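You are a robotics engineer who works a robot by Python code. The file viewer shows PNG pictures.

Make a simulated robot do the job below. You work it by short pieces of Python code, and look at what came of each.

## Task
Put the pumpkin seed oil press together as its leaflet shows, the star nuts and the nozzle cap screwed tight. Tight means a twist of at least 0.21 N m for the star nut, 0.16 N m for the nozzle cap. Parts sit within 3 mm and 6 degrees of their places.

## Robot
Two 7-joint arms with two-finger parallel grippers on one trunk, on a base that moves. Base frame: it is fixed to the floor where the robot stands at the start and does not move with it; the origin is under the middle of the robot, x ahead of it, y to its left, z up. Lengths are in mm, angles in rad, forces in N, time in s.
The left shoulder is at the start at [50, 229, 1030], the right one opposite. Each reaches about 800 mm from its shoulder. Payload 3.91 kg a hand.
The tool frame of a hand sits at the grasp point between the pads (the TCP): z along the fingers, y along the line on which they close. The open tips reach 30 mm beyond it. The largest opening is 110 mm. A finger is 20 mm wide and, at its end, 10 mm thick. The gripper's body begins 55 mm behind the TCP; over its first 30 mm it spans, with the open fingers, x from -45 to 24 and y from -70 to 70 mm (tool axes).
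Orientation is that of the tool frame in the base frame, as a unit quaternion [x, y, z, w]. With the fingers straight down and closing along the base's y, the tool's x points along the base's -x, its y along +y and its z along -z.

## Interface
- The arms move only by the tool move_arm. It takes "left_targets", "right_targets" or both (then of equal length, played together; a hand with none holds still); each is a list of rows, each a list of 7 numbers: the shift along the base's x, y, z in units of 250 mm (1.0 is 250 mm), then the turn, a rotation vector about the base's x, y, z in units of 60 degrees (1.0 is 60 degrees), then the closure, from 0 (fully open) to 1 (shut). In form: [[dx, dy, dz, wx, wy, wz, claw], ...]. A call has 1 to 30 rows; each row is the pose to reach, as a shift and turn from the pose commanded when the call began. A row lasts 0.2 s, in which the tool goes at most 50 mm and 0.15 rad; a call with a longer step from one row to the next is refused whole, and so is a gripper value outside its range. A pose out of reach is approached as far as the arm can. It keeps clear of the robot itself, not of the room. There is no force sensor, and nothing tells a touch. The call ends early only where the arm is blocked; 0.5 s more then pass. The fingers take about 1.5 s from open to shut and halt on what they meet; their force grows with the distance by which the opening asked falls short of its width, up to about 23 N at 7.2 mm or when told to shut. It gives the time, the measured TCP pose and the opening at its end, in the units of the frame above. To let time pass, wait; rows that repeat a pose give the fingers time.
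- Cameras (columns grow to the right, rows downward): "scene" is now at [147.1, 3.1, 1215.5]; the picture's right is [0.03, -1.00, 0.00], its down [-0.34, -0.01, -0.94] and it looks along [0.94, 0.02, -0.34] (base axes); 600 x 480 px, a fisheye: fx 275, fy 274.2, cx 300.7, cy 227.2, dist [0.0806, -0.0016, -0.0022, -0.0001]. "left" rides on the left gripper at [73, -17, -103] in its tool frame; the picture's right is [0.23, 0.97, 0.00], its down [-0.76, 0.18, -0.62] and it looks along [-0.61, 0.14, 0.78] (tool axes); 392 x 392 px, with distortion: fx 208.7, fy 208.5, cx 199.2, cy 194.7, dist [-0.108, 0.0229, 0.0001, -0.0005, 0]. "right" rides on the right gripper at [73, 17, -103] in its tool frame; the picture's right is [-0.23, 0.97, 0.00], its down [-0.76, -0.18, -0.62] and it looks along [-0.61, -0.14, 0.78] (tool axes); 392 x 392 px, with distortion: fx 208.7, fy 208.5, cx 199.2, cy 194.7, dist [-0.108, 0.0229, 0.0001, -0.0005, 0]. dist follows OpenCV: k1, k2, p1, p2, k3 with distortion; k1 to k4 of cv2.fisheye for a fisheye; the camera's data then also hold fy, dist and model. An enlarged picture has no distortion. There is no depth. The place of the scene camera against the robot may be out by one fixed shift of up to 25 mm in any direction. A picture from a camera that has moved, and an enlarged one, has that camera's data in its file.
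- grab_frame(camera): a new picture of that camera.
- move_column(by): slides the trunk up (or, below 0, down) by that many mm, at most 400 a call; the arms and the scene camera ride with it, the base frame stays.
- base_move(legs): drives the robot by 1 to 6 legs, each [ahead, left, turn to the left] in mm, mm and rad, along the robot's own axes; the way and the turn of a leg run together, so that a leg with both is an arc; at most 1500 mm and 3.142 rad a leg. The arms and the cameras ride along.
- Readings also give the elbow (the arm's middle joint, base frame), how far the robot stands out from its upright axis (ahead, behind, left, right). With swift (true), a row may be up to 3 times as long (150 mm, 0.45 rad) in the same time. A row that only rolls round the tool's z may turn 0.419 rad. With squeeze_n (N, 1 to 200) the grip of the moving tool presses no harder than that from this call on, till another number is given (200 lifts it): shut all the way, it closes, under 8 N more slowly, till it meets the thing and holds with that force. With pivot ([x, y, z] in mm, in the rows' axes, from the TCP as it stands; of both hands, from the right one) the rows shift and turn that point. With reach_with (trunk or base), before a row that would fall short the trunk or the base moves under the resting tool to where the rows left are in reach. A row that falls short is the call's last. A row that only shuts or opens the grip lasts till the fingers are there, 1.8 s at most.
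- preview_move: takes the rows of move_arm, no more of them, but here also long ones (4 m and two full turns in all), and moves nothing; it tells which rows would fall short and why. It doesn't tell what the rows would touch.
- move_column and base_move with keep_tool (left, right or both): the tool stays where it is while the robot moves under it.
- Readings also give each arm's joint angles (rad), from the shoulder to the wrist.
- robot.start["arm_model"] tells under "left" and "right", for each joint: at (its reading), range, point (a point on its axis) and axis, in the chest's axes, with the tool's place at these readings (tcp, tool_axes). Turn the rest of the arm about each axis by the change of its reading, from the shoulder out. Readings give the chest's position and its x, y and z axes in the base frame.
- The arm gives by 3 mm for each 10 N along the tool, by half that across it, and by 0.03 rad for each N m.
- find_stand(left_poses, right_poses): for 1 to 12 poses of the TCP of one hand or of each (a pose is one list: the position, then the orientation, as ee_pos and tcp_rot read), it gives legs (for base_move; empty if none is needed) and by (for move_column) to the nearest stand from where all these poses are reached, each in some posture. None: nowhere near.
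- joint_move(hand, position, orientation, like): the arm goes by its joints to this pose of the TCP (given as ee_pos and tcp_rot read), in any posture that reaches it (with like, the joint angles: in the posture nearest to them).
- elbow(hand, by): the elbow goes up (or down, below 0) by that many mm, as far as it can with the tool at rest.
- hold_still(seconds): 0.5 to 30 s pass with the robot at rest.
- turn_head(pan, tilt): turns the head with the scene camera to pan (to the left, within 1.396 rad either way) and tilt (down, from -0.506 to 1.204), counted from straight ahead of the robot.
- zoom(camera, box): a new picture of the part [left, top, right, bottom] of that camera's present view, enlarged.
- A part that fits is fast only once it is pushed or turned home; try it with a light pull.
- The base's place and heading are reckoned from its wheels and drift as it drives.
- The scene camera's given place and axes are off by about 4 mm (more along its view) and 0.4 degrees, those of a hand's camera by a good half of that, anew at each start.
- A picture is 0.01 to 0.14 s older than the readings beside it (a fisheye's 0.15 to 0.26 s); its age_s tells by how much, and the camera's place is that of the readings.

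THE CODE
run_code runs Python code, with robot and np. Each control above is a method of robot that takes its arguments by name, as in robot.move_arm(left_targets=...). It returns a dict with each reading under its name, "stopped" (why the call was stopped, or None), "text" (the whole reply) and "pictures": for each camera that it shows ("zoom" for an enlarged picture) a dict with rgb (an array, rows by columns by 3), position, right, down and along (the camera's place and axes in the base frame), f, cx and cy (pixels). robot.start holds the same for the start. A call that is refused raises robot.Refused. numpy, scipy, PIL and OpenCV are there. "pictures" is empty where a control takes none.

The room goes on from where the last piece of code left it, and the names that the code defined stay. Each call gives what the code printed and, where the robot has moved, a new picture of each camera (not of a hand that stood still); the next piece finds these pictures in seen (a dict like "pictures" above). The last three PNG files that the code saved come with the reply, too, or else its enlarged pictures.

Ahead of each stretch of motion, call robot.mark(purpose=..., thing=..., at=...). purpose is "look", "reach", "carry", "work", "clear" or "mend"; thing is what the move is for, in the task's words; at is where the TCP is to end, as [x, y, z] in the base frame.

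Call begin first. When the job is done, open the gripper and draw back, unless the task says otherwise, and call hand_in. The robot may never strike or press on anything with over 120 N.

Request:
begin()

```text
The code runs in /workdir/runs/start0.
time_s: 0.0
left_ee_pos: [405.0, 96.8, 1074.9]
left_tcp_rot: [-0.001, 1.0, 0.0, 0.0]
left_width: 110.3
left_joint angles: [1.965, 0.478, -1.318, 1.635, -1.164, 1.96, -1.855]
left_elbow: [310.1, 353.6, 1145.5]
right_ee_pos: [399.4, -266.0, 1115.5]
right_tcp_rot: [0.001, 1.0, 0.0, 0.0]
right_width: 110.1
right_joint angles: [-0.318, 2.454, 0.7, 1.637, -0.728, 1.672, -2.569]
right_elbow: [141.0, -417.9, 1259.6]
trunk travel left (down, up): [-250.0, 253.0]
robot x, y, heading: [0.4, 2.2, 0.004]
stands out: [451.0, 295.0, 421.0, 491.0]
chest position: [0.0, 0.4, 1030.2]
chest axes: [[1.0, 0.0, 0.0], [0.0, 1.0, 0.0], [0.0, 0.0, 1.0]]
head pan, tilt: [0.026, 0.346]
at 0 s; pictures: scene, right, left
```

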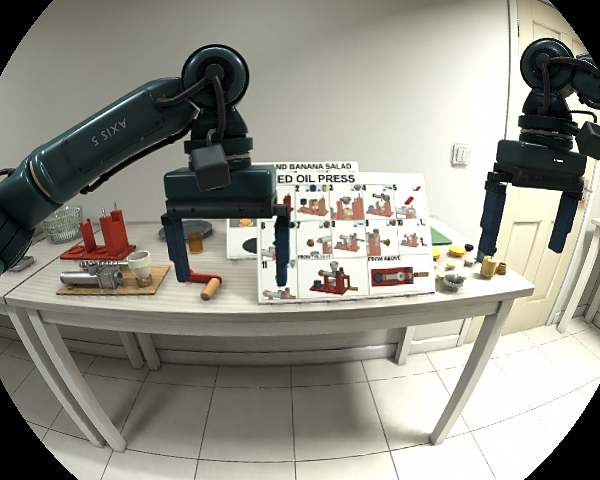

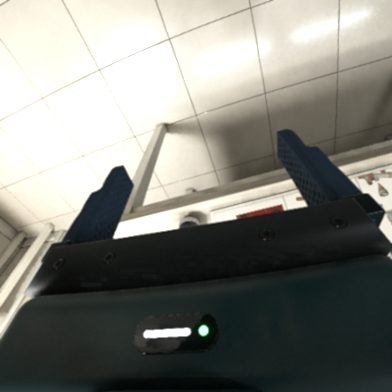

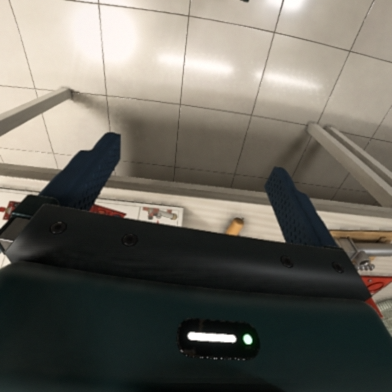

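```python
import json
print({k:(v if k not in('pictures','text','arm_model') else None) for k,v in robot.start.items()})
print(json.dumps(robot.start['arm_model'],default=str))
for k,v in robot.start['pictures'].items():
    print(k,{a:b for a,b in v.items() if a!='rgb'})
r=robot.zoom(camera='scene',box=[250,165,440,310])
print({a:b for a,b in r['pictures']['zoom'].items() if a!='rgb'}, r['pictures']['zoom']['rgb'].shape)
r=robot.zoom(camera='scene',box=[40,190,240,320])
r=robot.zoom(camera='scene',box=[420,210,540,310])
```

```text
{'stopped': None, 'text': None, 'time_s': 0.0, 'left_ee_pos': [405.0, 96.8, 1074.9], 'left_tcp_rot': [-0.001, 1.0, 0.0, 0.0], 'left_width': 110.3, 'left_joint angles': [1.965, 0.478, -1.318, 1.635, -1.164, 1.96, -1.855], 'left_elbow': [310.1, 353.6, 1145.5], 'right_ee_pos': [399.4, -266.0, 1115.5], 'right_tcp_rot': [0.001, 1.0, 0.0, 0.0], 'right_width': 110.1, 'right_joint angles': [-0.318, 2.454, 0.7, 1.637, -0.728, 1.672, -2.569], 'right_elbow': [141.0, -417.9, 1259.6], 'trunk travel left (down, up)': [-250.0, 253.0], 'robot x, y, heading': [0.4, 2.2, 0.004], 'stands out': [451.0, 295.0, 421.0, 491.0], 'chest position': [0.0, 0.4, 1030.2], 'chest axes': [[1.0, 0.0, 0.0], [0.0, 1.0, 0.0], [0.0, 0.0, 1.0]], 'head pan, tilt': [0.026, 0.346], 'pictures': None, 'arm_model': None}
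{"left": {"at": [1.96507, 0.47874, -1.3172, 1.63625, -1.16396, 1.96018, -1.85563], "range": [[-1.15192, 2.96706], [-0.40143, 2.56563], [-2.56563, 2.56563], [0.03491, 2.51327], [-2.86234, 2.86234], [-2.00713, 2.00713], [-3.00197, 3.00197]], "point": [[50.0, 164.6, 0.0], [50.0, 229.0, 0.0], [126.2, 271.8, 31.7], [310.3, 354.6, 113.8], [352.2, 277.5, 157.6], [405.4, 96.4, 235.1], [405.5, 96.4, 180.1]], "axis": [[0.0, -1.0, 0.0], [-0.3842, 0.0, 0.9232], [-0.8195, -0.4606, -0.341], [0.4786, -0.2227, -0.8493], [-0.261, 0.8875, -0.3798], [0.9593, 0.2824, 0.0006], [-0.0007, 0.0, 1.0]], "slides": [false, false, false, false, false, false, false], "tcp": [405.5, 96.4, 45.1], "tool_axes": [[-1.0, -0.0016, -0.0007], [-0.0016, 1.0, 0.0], [0.0007, 0.0, -1.0]]}, "right": {"at": [-0.31782, 2.45376, 0.69988, 1.63642, -0.7285, 1.67203, -2.56982], "range": [[-1.15192, 2.96706], [-0.40143, 2.56563], [-2.56563, 2.56563], [0.03491, 2.51327], [-2.86234, 2.86234], [-2.00713, 2.00713], [-3.00197, 3.00197]], "point": [[50.0, -164.6, 0.0], [50.0, -229.0, 0.0], [72.4, -288.0, 68.3], [141.9, -415.9, 230.5], [228.2, -376.2, 255.0], [398.9, -266.5, 275.7], [398.9, -266.4, 220.7]], "axis": [[0.0, -1.0, 0.0], [-0.9499, 0.0, 0.3124], [0.2414, -0.6349, 0.7339], [-0.4601, 0.591, 0.6626], [0.8368, 0.5381, 0.101], [-0.5409, 0.8411, 0.0003], [-0.0001, 0.0003, -1.0]], "slides": [false, false, false, false, false, false, false], "tcp": [398.9, -266.4, 85.7], "tool_axes": [[-1.0, 0.0002, 0.0001], [0.0002, 1.0, 0.0003], [-0.0001, 0.0003, -1.0]]}}
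scene {'position': array([ 147.1,    3.1, 1215.5]), 'right': array([ 0.0262, -0.9997,  0.    ]), 'down': array([-0.338 , -0.0089, -0.9411]), 'along': array([ 0.9408,  0.0247, -0.3381]), 'f': 275.0, 'cx': 300.7, 'cy': 227.2, 'fy': 274.2, 'dist': array([ 0.0806, -0.0016, -0.0022, -0.0001]), 'model': 'fisheye', 'age_s': 0.176}
right {'position': array([ 325.1, -249.7, 1218.7]), 'right': array([2.281e-01, 9.736e-01, 6.000e-04]), 'down': array([ 0.7615, -0.1787,  0.6231]), 'along': array([ 0.6068, -0.1417, -0.7822]), 'f': 208.7, 'cx': 199.2, 'cy': 194.7, 'fy': 208.5, 'dist': array([-1.08e-01,  2.29e-02,  1.00e-04, -5.00e-04,  0.00e+00]), 'model': 'radial', 'age_s': 0.094}
left {'position': array([ 333.2,   79. , 1178. ]), 'right': array([-0.2294,  0.9733, -0.    ]), 'down': array([0.7609, 0.1793, 0.6236]), 'along': array([ 0.607 ,  0.143 , -0.7818]), 'f': 208.7, 'cx': 199.2, 'cy': 194.7, 'fy': 208.5, 'dist': array([-1.08e-01,  2.29e-02,  1.00e-04, -5.00e-04,  0.00e+00]), 'model': 'radial', 'age_s': 0.074}
{'position': array([ 147.1,    3.1, 1215.5]), 'right': array([ 0.0262, -0.9997,  0.    ]), 'down': array([-0.338 , -0.0089, -0.9411]), 'along': array([ 0.9408,  0.0247, -0.3381]), 'f': 803.7, 'cx': 152.8, 'cy': 265.5, 'age_s': 0.176} (600, 600, 3)
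at 0 s; pictures: 002_zoom.png, 003_zoom.png, 004_zoom.png
```

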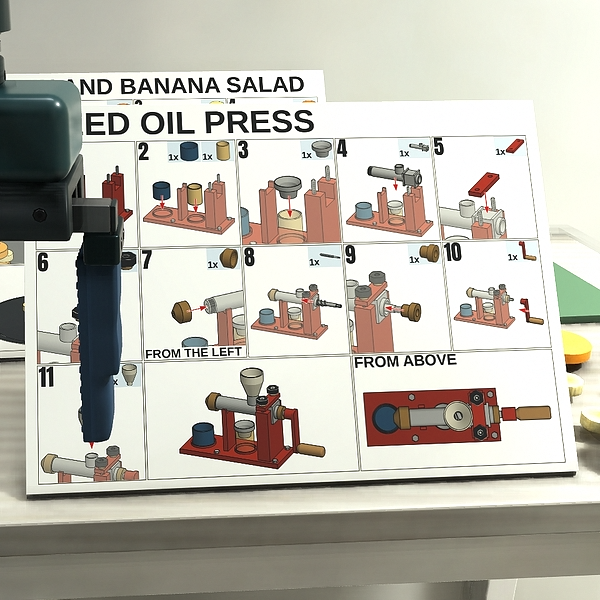

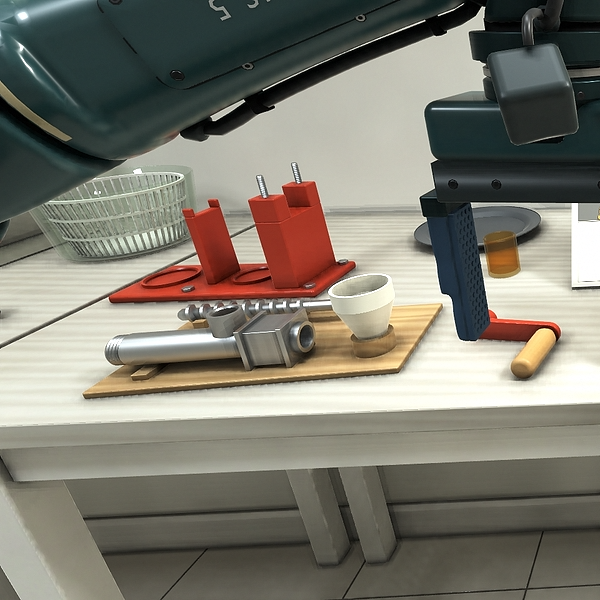

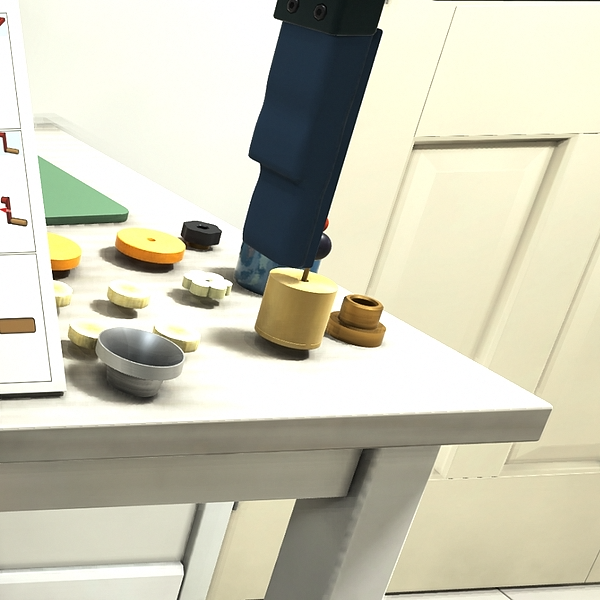

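```python
from PIL import Image
def zs(cam,box,name=None):
    r=robot.zoom(camera=cam,box=box)
    p=r['pictures']['zoom']
    if name: Image.fromarray(p['rgb']).save(name)
    return p
a=zs('scene',[290,180,365,255])
b=zs('scene',[355,180,430,255])
c=zs('scene',[295,245,370,305])
```

```text
at 0 s; pictures: 005_zoom.png, 006_zoom.png, 007_zoom.png
```

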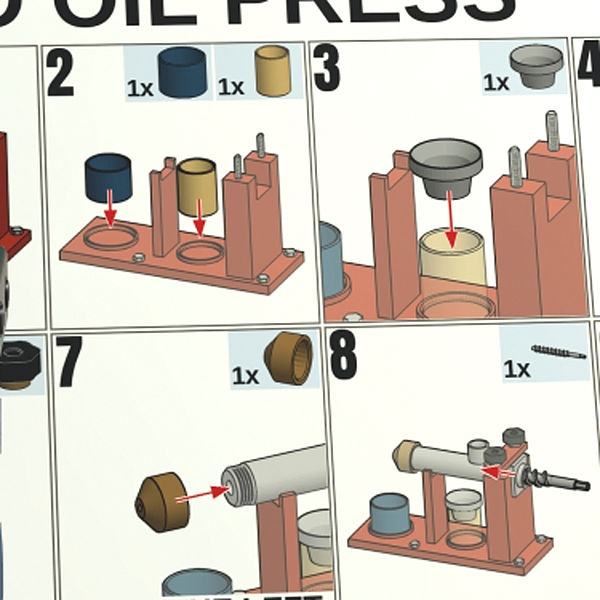

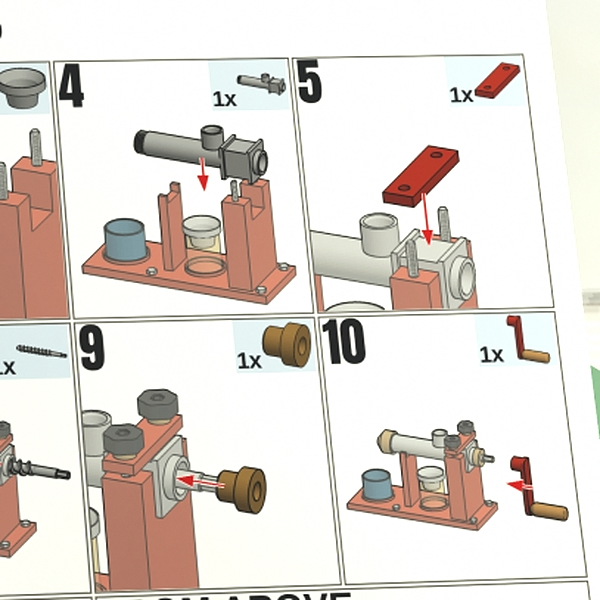

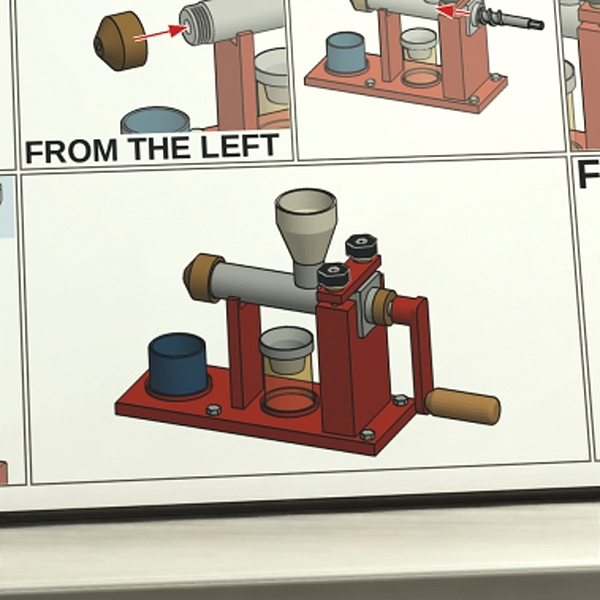

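```python
a=zs('scene',[360,245,435,305])
b=zs('scene',[250,200,330,305])
c=zs('scene',[150,190,290,310])
```

```text
at 0 s; pictures: 008_zoom.png, 009_zoom.png, 010_zoom.png
```

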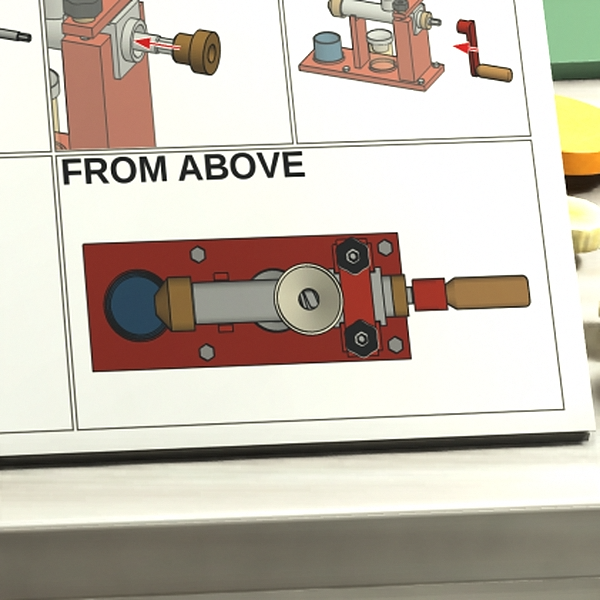

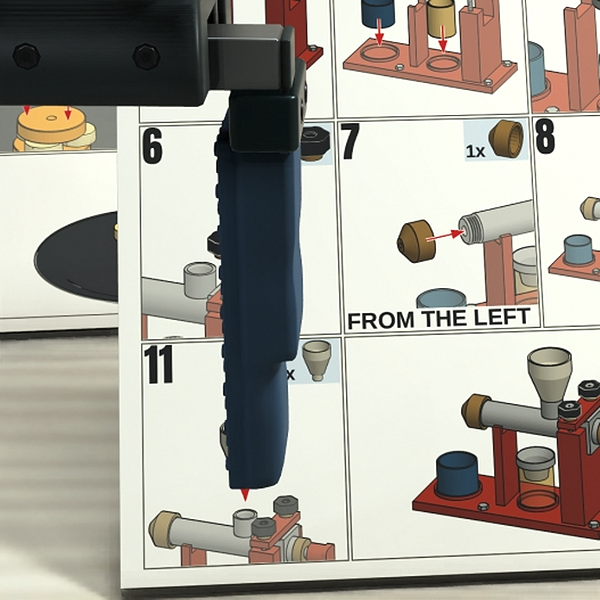

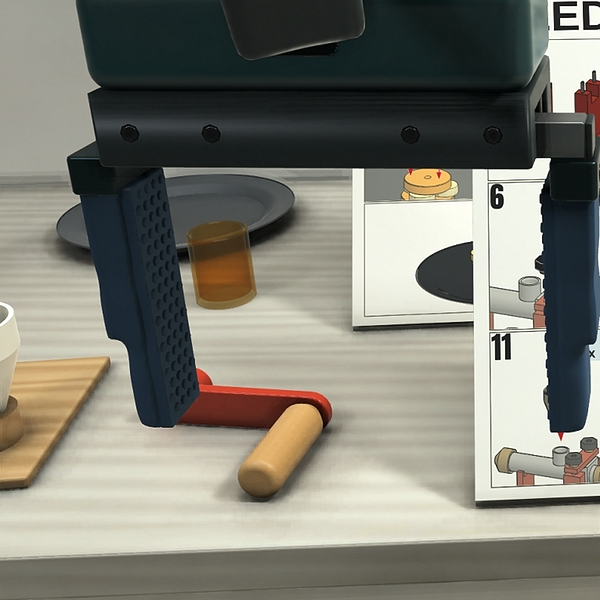

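```python
a=zs('scene',[55,200,145,280])
b=zs('scene',[50,235,170,305])
c=zs('scene',[440,225,520,300])
```

```text
at 0 s; pictures: 011_zoom.png, 012_zoom.png, 013_zoom.png
```

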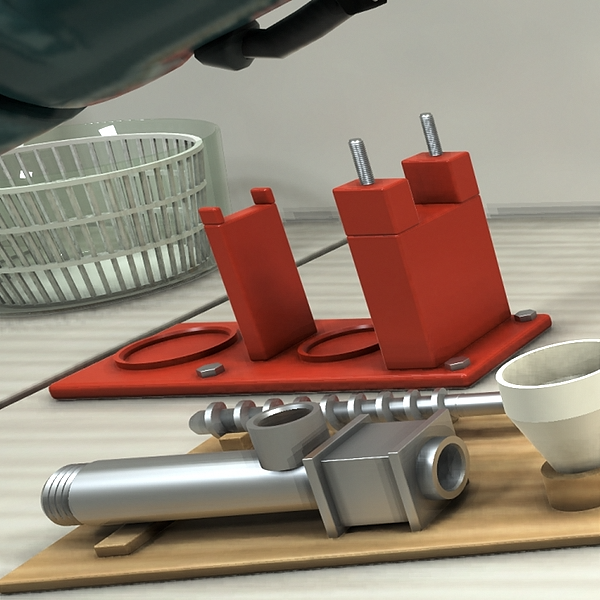

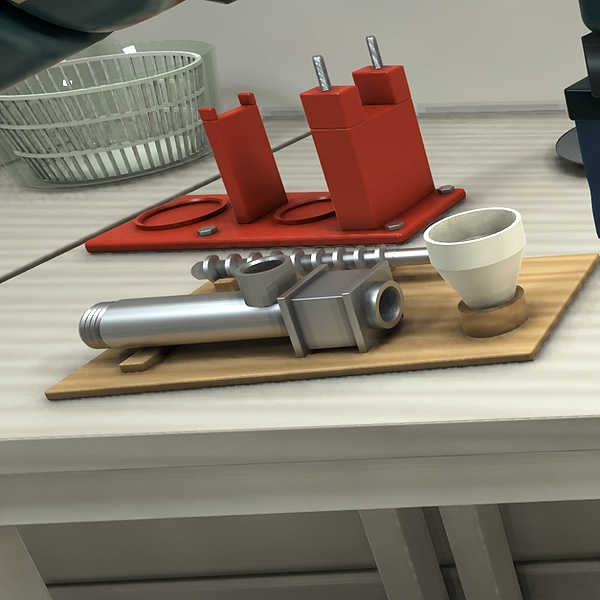

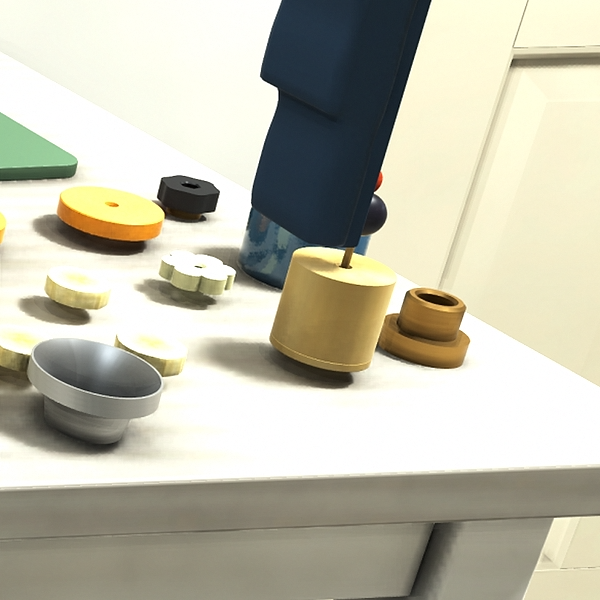

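```python
import cv2
from scipy.spatial.transform import Rotation as Rot
np.set_printoptions(precision=1,suppress=True)
def ray(p,u,v):
    f=p['f']; fy=p.get('fy',f); m=p.get('model',None)
    K=np.array([[f,0,p['cx']],[0,fy,p['cy']],[0,0,1.]])
    pt=np.array([[[u,v]]],float)
    if m=='fisheye':
        xd=(u-p['cx'])/f; yd=(v-p['cy'])/fy; td=np.hypot(xd,yd); k=p['dist']; t=td
        for _ in range(30):
            t=t-(t*(1+k[0]*t**2+k[1]*t**4+k[2]*t**6+k[3]*t**8)-td)/(1+3*k[0]*t**2+5*k[1]*t**4+7*k[2]*t**6+9*k[3]*t**8)
        s=np.sin(t)/td if td>1e-9 else 1
        d=np.array([xd*s,yd*s,np.cos(t)])
    elif m=='radial':
        x,y=cv2.undistortPointsIter(pt,K,np.array(p['dist'],float),None,None,(3,100,1e-9))[0,0]; d=np.array([x,y,1.])
    else:
        d=np.array([(u-p['cx'])/f,(v-p['cy'])/fy,1.])
    w=d[0]*np.array(p['right'])+d[1]*np.array(p['down'])+d[2]*np.array(p['along'])
    return np.array(p['position'],float),w/np.linalg.norm(w)
def proj(p,X):
    X=np.atleast_2d(np.array(X,float))-np.array(p['position'])
    c=np.stack([X@np.array(p['right']),X@np.array(p['down']),X@np.array(p['along'])],1)
    f=p['f']; fy=p.get('fy',f); m=p.get('model',None)
    if m=='fisheye':
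        r=np.hypot(c[:,0],c[:,1]); t=np.arctan2(r,c[:,2]); k=p['dist']
        td=t*(1+k[0]*t**2+k[1]*t**4+k[2]*t**6+k[3]*t**8)
        x=c[:,0]/r*td; y=c[:,1]/r*td
    else:
        x=c[:,0]/c[:,2]; y=c[:,1]/c[:,2]
        if m=='radial':
            k1,k2,p1,p2,k3=p['dist']; r2=x*x+y*y; s=1+k1*r2+k2*r2**2+k3*r2**3
            x,y=x*s+2*p1*x*y+p2*(r2+2*x*x), y*s+p1*(r2+2*y*y)+2*p2*x*y
    o=np.stack([x*f+p['cx'],y*fy+p['cy']],1)
    return o[0] if len(o)==1 else o
def onz(p,u,v,z):
    o,d=ray(p,u,v); return o+d*(z-o[2])/d[2]
def onplane(p,u,v,P0,n):
    o,d=ray(p,u,v); n=np.array(n,float); return o+d*((np.array(P0)-o)@n)/(d@n)
def tri(*obs):
    A=np.zeros((3,3)); b=np.zeros(3); R=[]
    for p,u,v in obs:
        o,d=ray(p,u,v); M=np.eye(3)-np.outer(d,d); A+=M; b+=M@o; R.append((o,M))
    X=np.linalg.solve(A,b)
    return X,[round(float(np.linalg.norm(M@(X-o))),1) for o,M in R]
S0=robot.start['pictures']
print('handle end',tri((S0['scene'],205.5,296),(S0['left'],238,222)))
print('strainer',tri((S0['scene'],453,282),(S0['right'],190,222)))
zl=zs('left',[130,170,392,300]); zr=zs('right',[100,160,392,260])
```

```text
handle end (array([592. , 210.7, 906. ]), [3.8, 3.8])
strainer (array([ 658.4, -343.5,  892.8]), [7.8, 7.8])
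at 0 s; pictures: 014_zoom.png, 015_zoom.png
```

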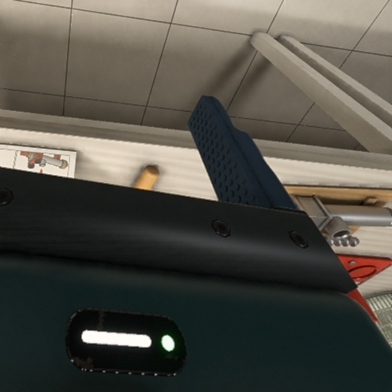

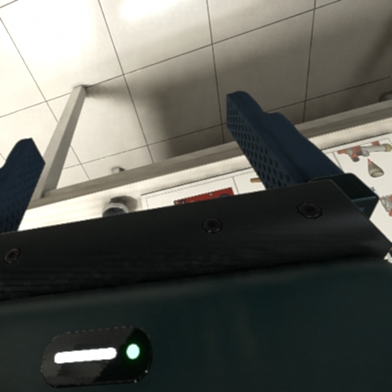

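```python
s=S0['scene']
print('legs',onz(s,120,452,0),onz(s,437,446,0))
print('leg L tri',tri((s,120,451),(S0['left'],312,128)), 'leg R',tri((s,437,445),(S0['right'],165,124)), tri((s,437,445),(S0['left'],68,90)))
for z in (860,880,900):
    print(z)
    for n,(u,v) in dict(cornerR=(535,289),cornerL=(5,297),edge_mid=(300,311),leafL=(258,304),leafR=(435,293),strainer=(453,291),bush=(501,275),nut=(468,251),blue=(484,262),glass=(196,252),crank=(206,299),hopper=(145,284),barrel=(80,288),baseFL=(60,258),baseFR=(125,260),baseBR=(136,248)).items():
        print('  ',n,onz(s,u,v,z))
Image.fromarray(s['rgb']).resize((1500,1200),Image.LANCZOS).save('s.png')
```

```text
legs [593.  805.4   0. ] [ 707.6 -578.5    0. ]
leg L tri (array([599.4, 822. ,  -3.2]), [10.2, 10.2]) leg R (array([ 657.2, -517.1,  126.9]), [4.3, 4.3]) (array([ 709.1, -573.2,   -2.9]), [8.1, 8.1])
860
   cornerR [ 660.9 -612.6  860. ]
   cornerL [542.4 831.6 860. ]
   edge_mid [616.2  16.9 860. ]
   leafL [637.3 109.1 860. ]
   leafR [ 676.2 -305.6  860. ]
   strainer [ 681.  -357.5  860. ]
   bush [ 746.9 -552.9  860. ]
   nut [ 915.2 -535.8  860. ]
   blue [ 831.6 -546.8  860. ]
   glass [895.8 353.  860. ]
   crank [646.5 231.7 860. ]
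   hopper [691.7 418.9 860. ]
   barrel [641.1 603.6 860. ]
   baseFL [799.7 850.3 860. ]
   baseFR [818.2 569.6 860. ]
   baseBR [910.5 586.8 860. ]
880
   cornerR [ 632. -578.  880.]
   cornerL [520.2 785.  880. ]
   edge_mid [589.8  16.1 880. ]
   leafL [609.7 103.1 880. ]
   leafR [ 646.4 -288.3  880. ]
   strainer [ 650.9 -337.2  880. ]
   bush [ 713.1 -521.6  880. ]
   nut [ 872.  -505.5  880. ]
   blue [ 793.1 -515.9  880. ]
   glass [853.7 333.3 880. ]
   crank [618.4 218.8 880. ]
   hopper [661.  395.5 880. ]
   barrel [613.3 569.9 880. ]
   baseFL [763.  802.7 880. ]
   baseFR [780.4 537.8 880. ]
   baseBR [867.6 554.  880. ]
900
   cornerR [ 603.1 -543.3  900. ]
   cornerL [498.  738.4 900. ]
   edge_mid [563.4  15.3 900. ]
   leafL [582.2  97.2 900. ]
   leafR [ 616.7 -270.9  900. ]
   strainer [ 620.9 -316.9  900. ]
   bush [ 679.4 -490.3  900. ]
   nut [ 828.8 -475.2  900. ]
   blue [ 754.6 -484.9  900. ]
   glass [811.6 313.6 900. ]
   crank [590.3 205.9 900. ]
   hopper [630.4 372.1 900. ]
   barrel [585.5 536.1 900. ]
   baseFL [726.3 755.  900. ]
   baseFR [742.7 505.9 900. ]
   baseBR [824.6 521.1 900. ]
at 0 s; pictures: s.png
```

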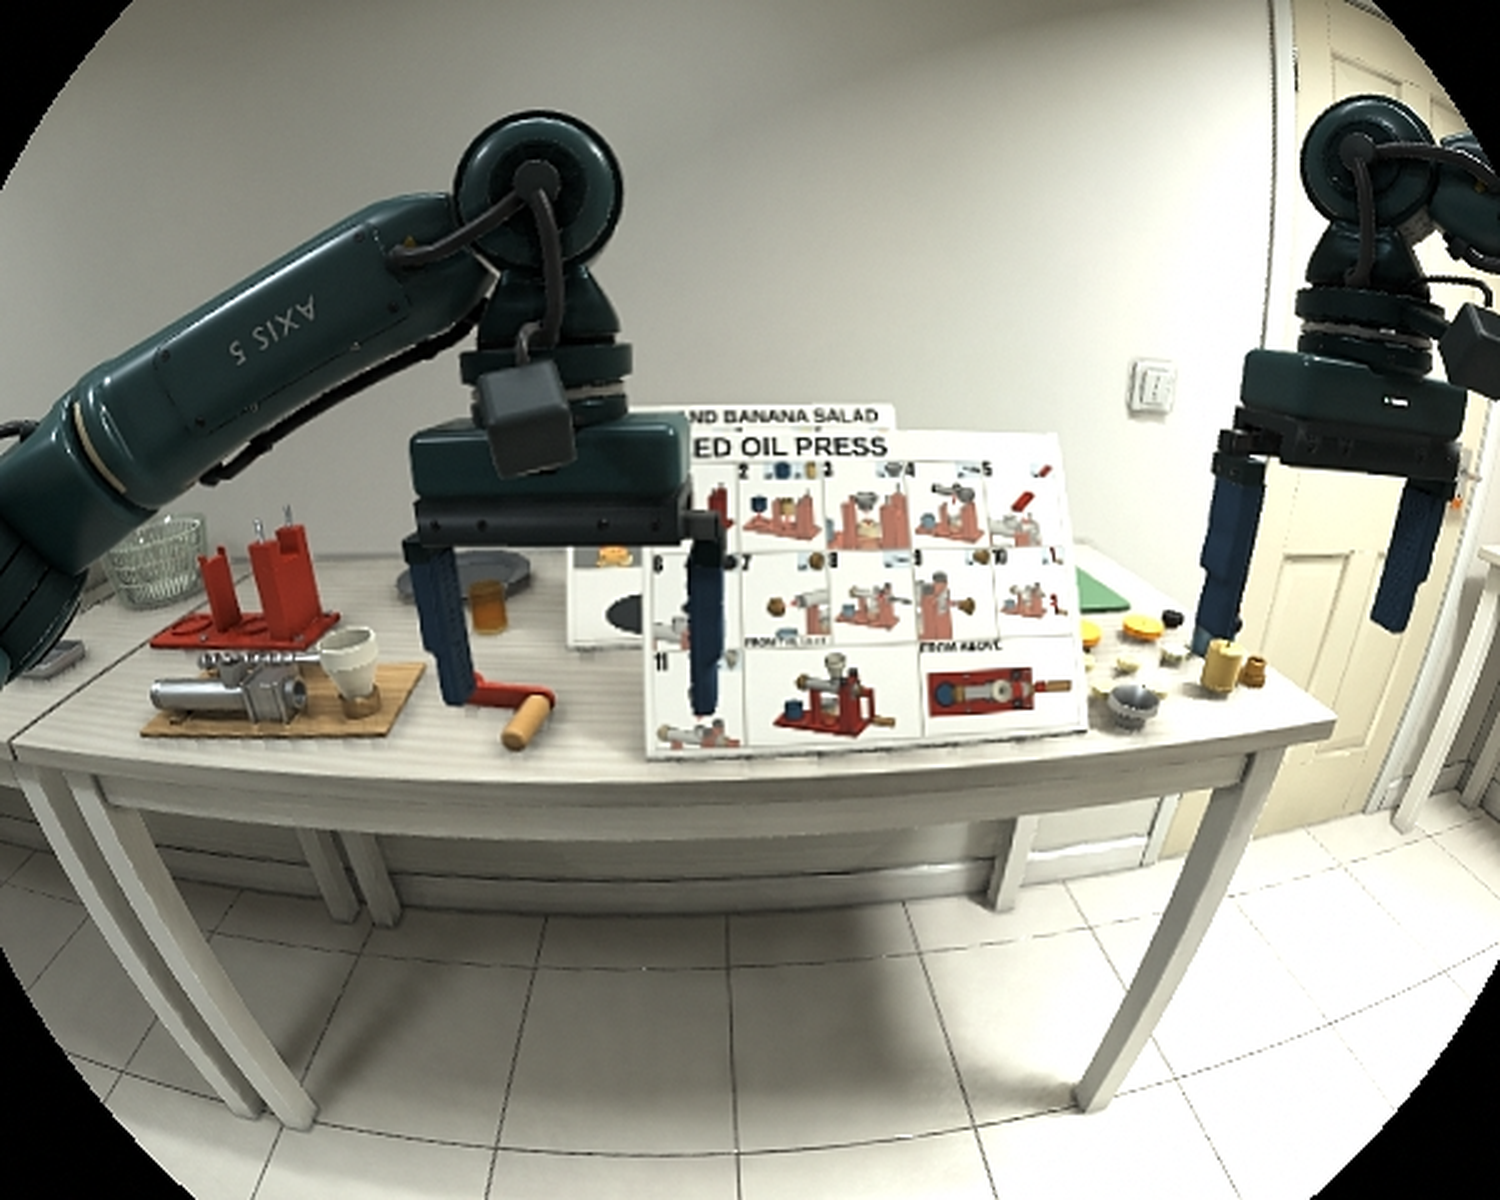

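```python
robot.mark(purpose='look',thing='leaflet and parts of the oil press',at=[405,97,1305])
r=robot.move_column(by=230)
print(r['text'])
r=robot.turn_head(pan=0.0,tilt=0.75)
print(r['text'])
```

```text
time_s: 3.4
left_ee_pos: [406.0, 97.8, 1304.6]
left_tcp_rot: [-0.001, 1.0, 0.0, 0.0]
left_width: 110.3
left_joint angles: [1.963, 0.478, -1.314, 1.635, -1.166, 1.963, -1.855]
left_elbow: [311.2, 355.0, 1375.5]
right_ee_pos: [398.7, -266.9, 1345.3]
right_tcp_rot: [0.001, 1.0, 0.0, 0.0]
right_width: 110.1
right_joint angles: [-0.318, 2.454, 0.698, 1.637, -0.728, 1.672, -2.571]
right_elbow: [140.7, -417.3, 1490.7]
trunk travel left (down, up): [-480.0, 23.0]
robot x, y, heading: [0.4, 2.2, 0.004]
stands out: [451.0, 295.0, 421.0, 491.0]
chest position: [0.0, -0.2, 1258.8]
chest axes: [[1.0, 0.0, 0.0], [0.0, 1.0, 0.0], [0.0, 0.0, 1.0]]
head pan, tilt: [0.026, 0.346]
time_s: 4.7
left_ee_pos: [405.9, 97.7, 1305.0]
left_tcp_rot: [-0.001, 1.0, 0.0, 0.0]
left_width: 110.3
left_joint angles: [1.963, 0.478, -1.314, 1.634, -1.166, 1.963, -1.855]
left_elbow: [311.5, 356.5, 1372.4]
right_ee_pos: [398.7, -266.8, 1345.8]
right_tcp_rot: [0.001, 1.0, 0.0, 0.0]
right_width: 110.1
right_joint angles: [-0.316, 2.454, 0.698, 1.635, -0.728, 1.672, -2.571]
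right_elbow: [140.7, -417.3, 1490.7]
trunk travel left (down, up): [-480.0, 23.0]
robot x, y, heading: [0.4, 2.2, 0.004]
stands out: [451.0, 295.0, 421.0, 491.0]
chest position: [0.0, -0.2, 1258.8]
chest axes: [[1.0, 0.0, 0.0], [0.0, 1.0, 0.0], [0.0, 0.0, 1.0]]
head pan, tilt: [-0.002, 0.75]
at 5 s; pictures: scene, right, left
```

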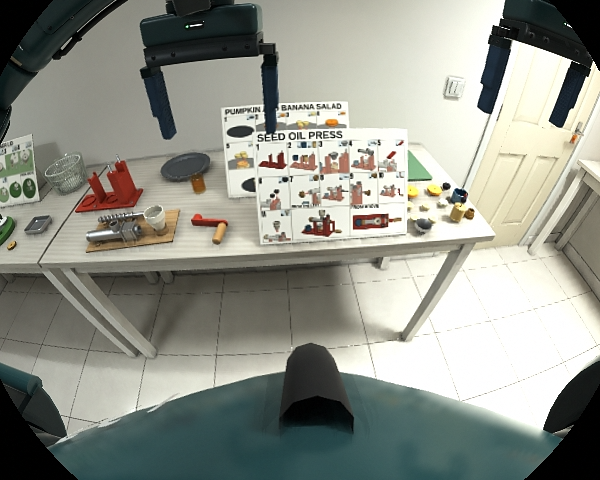

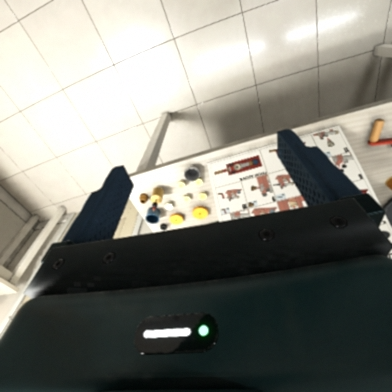

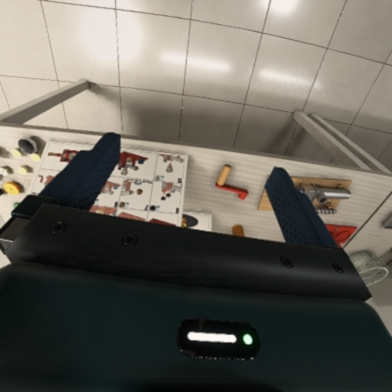

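```python
S1=dict(seen)
print({a:b for a,b in S1['scene'].items() if a!='rgb'})
z1a=zs('scene',[250,135,330,245])
z1b=zs('scene',[400,165,490,245])
z1c=zs('scene',[65,150,235,260])
```

```text
{'position': array([ 131.3,   -0.2, 1399.7]), 'right': array([-0., -1.,  0.]), 'down': array([-0.7,  0. , -0.7]), 'along': array([ 0.7, -0. , -0.7]), 'f': 275.0, 'cx': 300.7, 'cy': 227.2, 'fy': 274.2, 'dist': array([ 0.1, -0. , -0. , -0. ]), 'model': 'fisheye', 'age_s': 0.191}
at 5 s; pictures: 019_zoom.png, 020_zoom.png, 021_zoom.png
```

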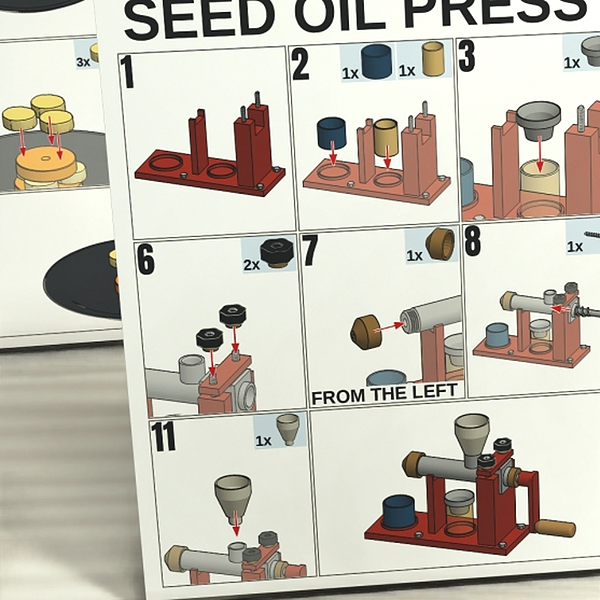

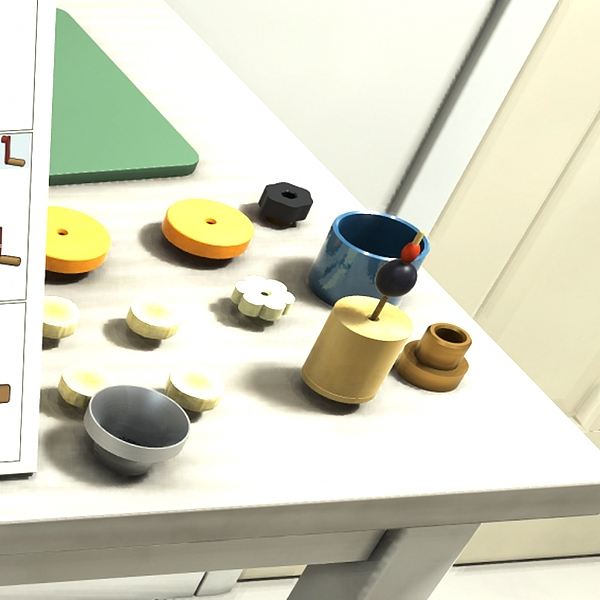

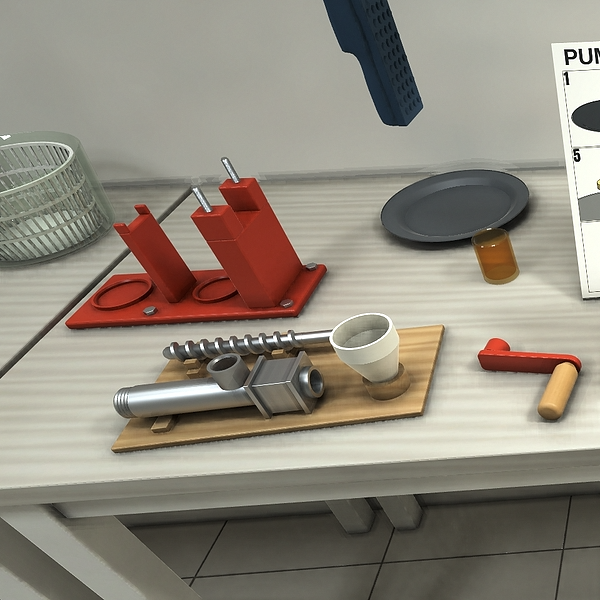

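```python
np.set_printoptions(precision=3,suppress=True)
s1=S1['scene']
zs('scene',[0,125,110,275]); zs('scene',[520,120,600,260]); zs('right',[120,150,240,250])
```

```text
at 5 s; pictures: 022_zoom.png, 023_zoom.png, 024_zoom.png
```

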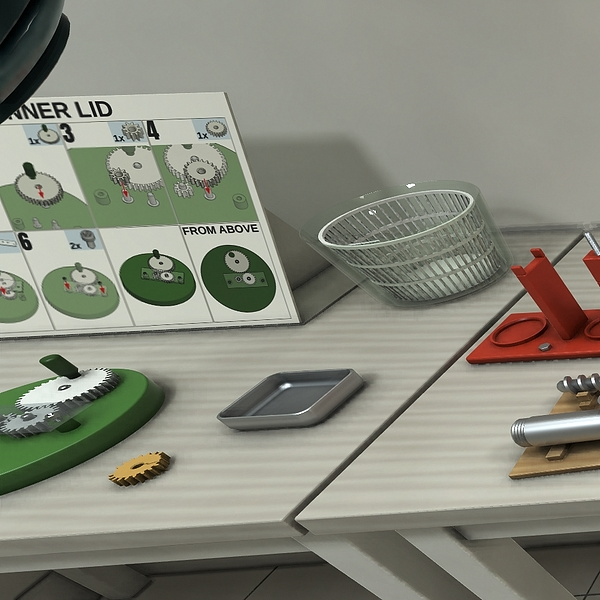

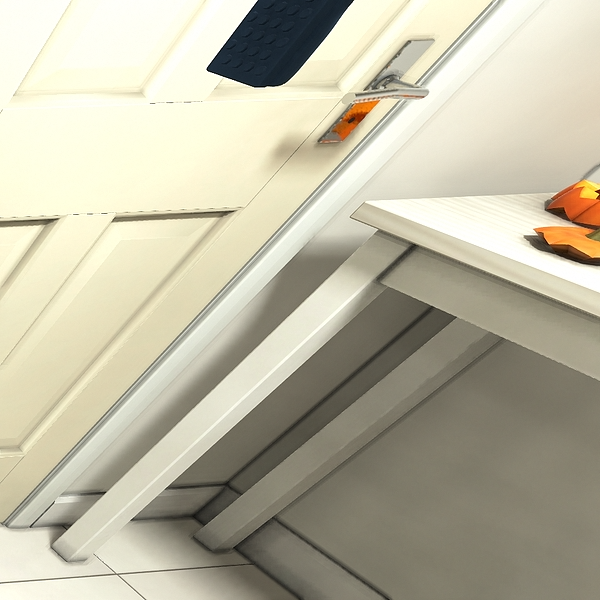

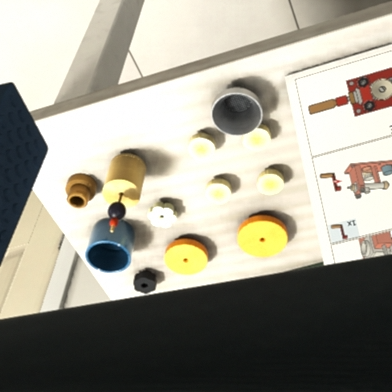

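```python
np.set_printoptions(precision=1,suppress=True)
# re-derive zoom cameras from the earlier views is not possible; use the direct pixel data
print('cornerR',tri((s,535,289),(s1,495,235)))
print('cornerL',tri((s,5,297),(s1,39,263)))
print('leaf BL',tri((s,258.5,303),(s1,260,245)))
print('leaf BR',tri((s,435,292),(s1,407,234)))
print('leaf TR',tri((s,423,173),(s1,408,128)))
print('leaf2 TR',tri((s,357,161),(s1,348,100)))
print('leaf2 BL',tri((s,227,259),(s1,228,198)))
print('nut',tri((s,468.5,246),(s1,446.5,184)))
print('stud1',tri((s,103,208),(s1,110,162)))
print('stud2',tri((s,115,202),(s1,118,156)))
Image.fromarray(s1['rgb'][60:300]).resize((1800,720),Image.LANCZOS).save('s.png')
```

```text
cornerR (array([ 687.8, -641.9,  842.6]), [1.9, 1.9])
cornerL (array([549.1, 849.3, 852.6]), [1.5, 1.5])
leaf BL (array([634.7, 107.8, 864.6]), [0.5, 0.5])
leaf BR (array([ 682.9, -310.4,  857.9]), [1.4, 1.4])
leaf TR (array([ 827.4, -294.3, 1122.4]), [0.7, 0.7])
leaf2 TR (array([1053.2, -158.9, 1123.1]), [0.9, 0.9])
leaf2 BL (array([852.3, 239.1, 860.5]), [1.1, 1.1])
nut (array([ 940.4, -550.9,  867.2]), [0.1, 0.1])
stud1 (array([ 852.1,  635. , 1021.6]), [4.3, 4.3])
stud2 (array([ 868.3,  600.9, 1034.6]), [0.0, 0.0])
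at 5 s; pictures: s.png
```

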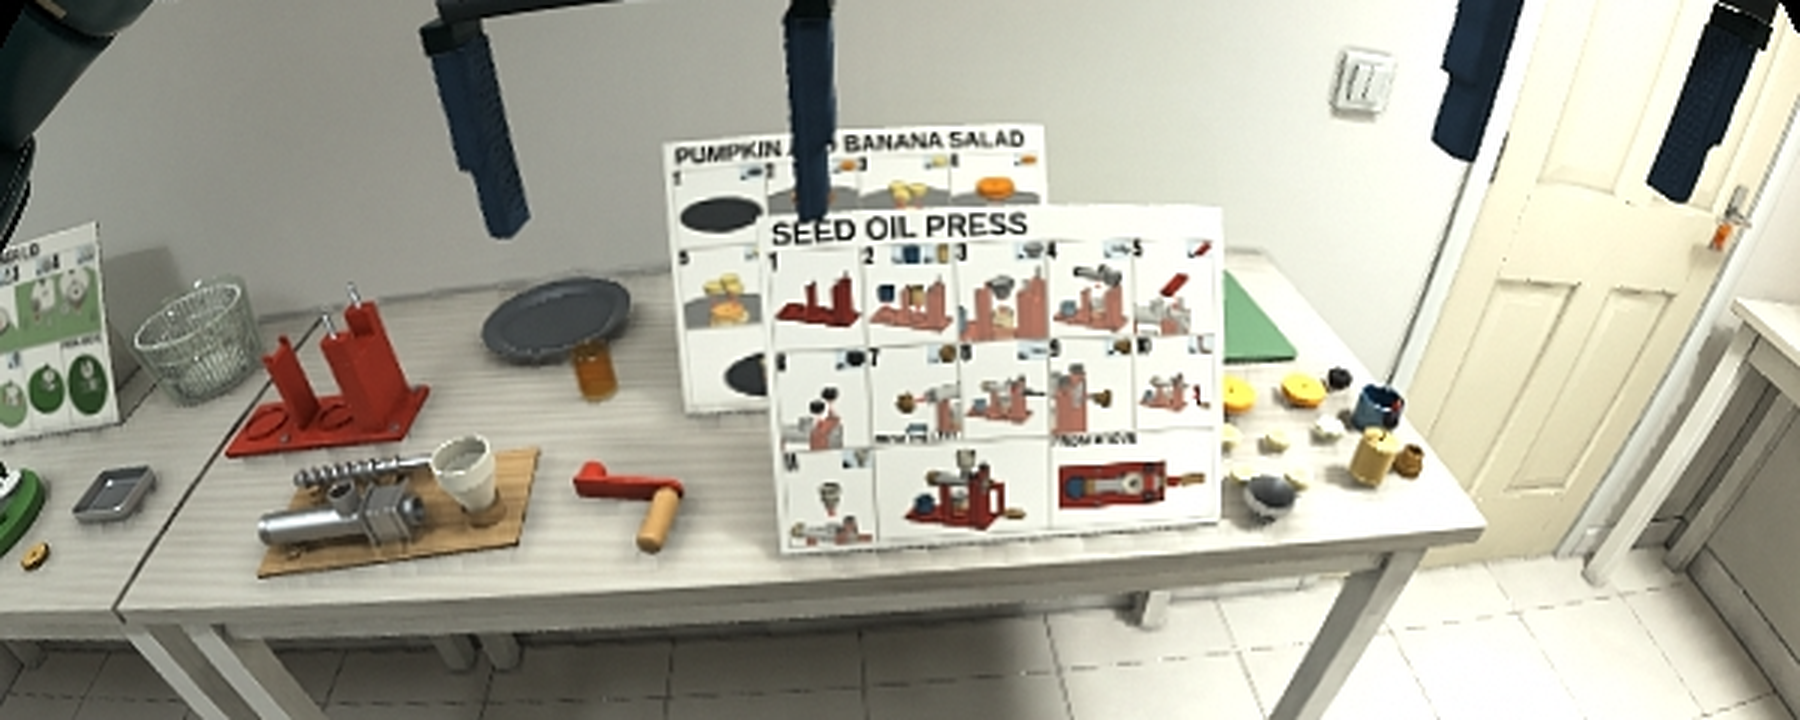

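```python
robot.mark(purpose='look',thing='clamp plate, second star nut and nozzle cap',at=[406,98,1305])
r=robot.turn_head(pan=1.1,tilt=0.6)
pl=robot.grab_frame(camera='scene')['pictures']['scene']
Image.fromarray(pl['rgb']).resize((1200,960),Image.LANCZOS).save('pl.png')
```

```text
at 6 s; pictures: scene, pl.png
```

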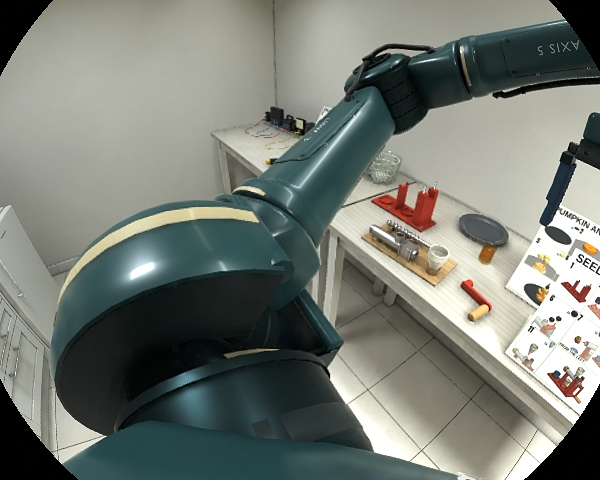

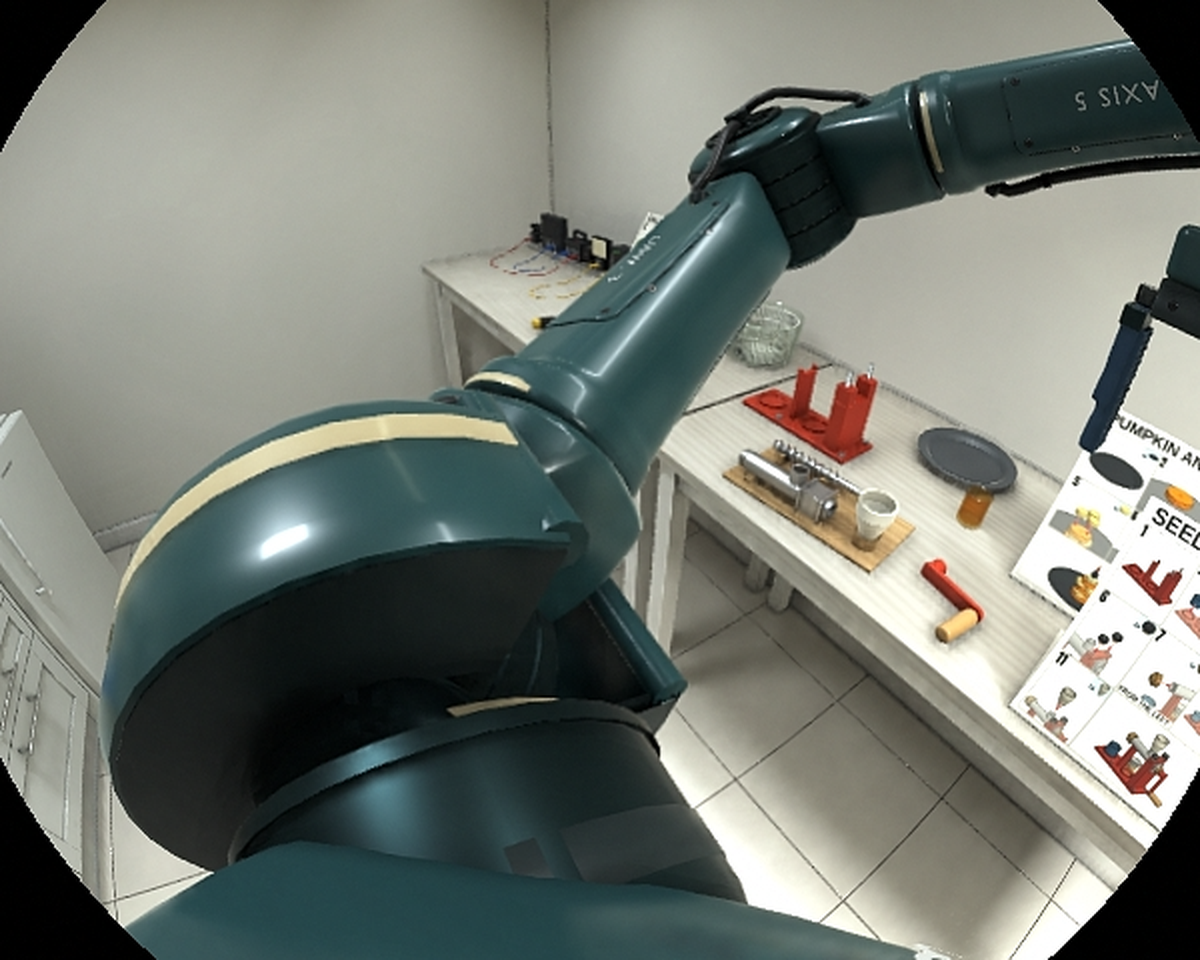

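```python
z2a=zs('scene',[355,170,465,290])
r=robot.turn_head(pan=-1.1,tilt=0.6)
pr=robot.grab_frame(camera='scene')['pictures']['scene']
Image.fromarray(pr['rgb']).resize((1200,960),Image.LANCZOS).save('pr.png')
Image.fromarray(z2a['rgb']).save('z2a.png')
```

```text
at 9 s; pictures: scene, pr.png, z2a.png
```

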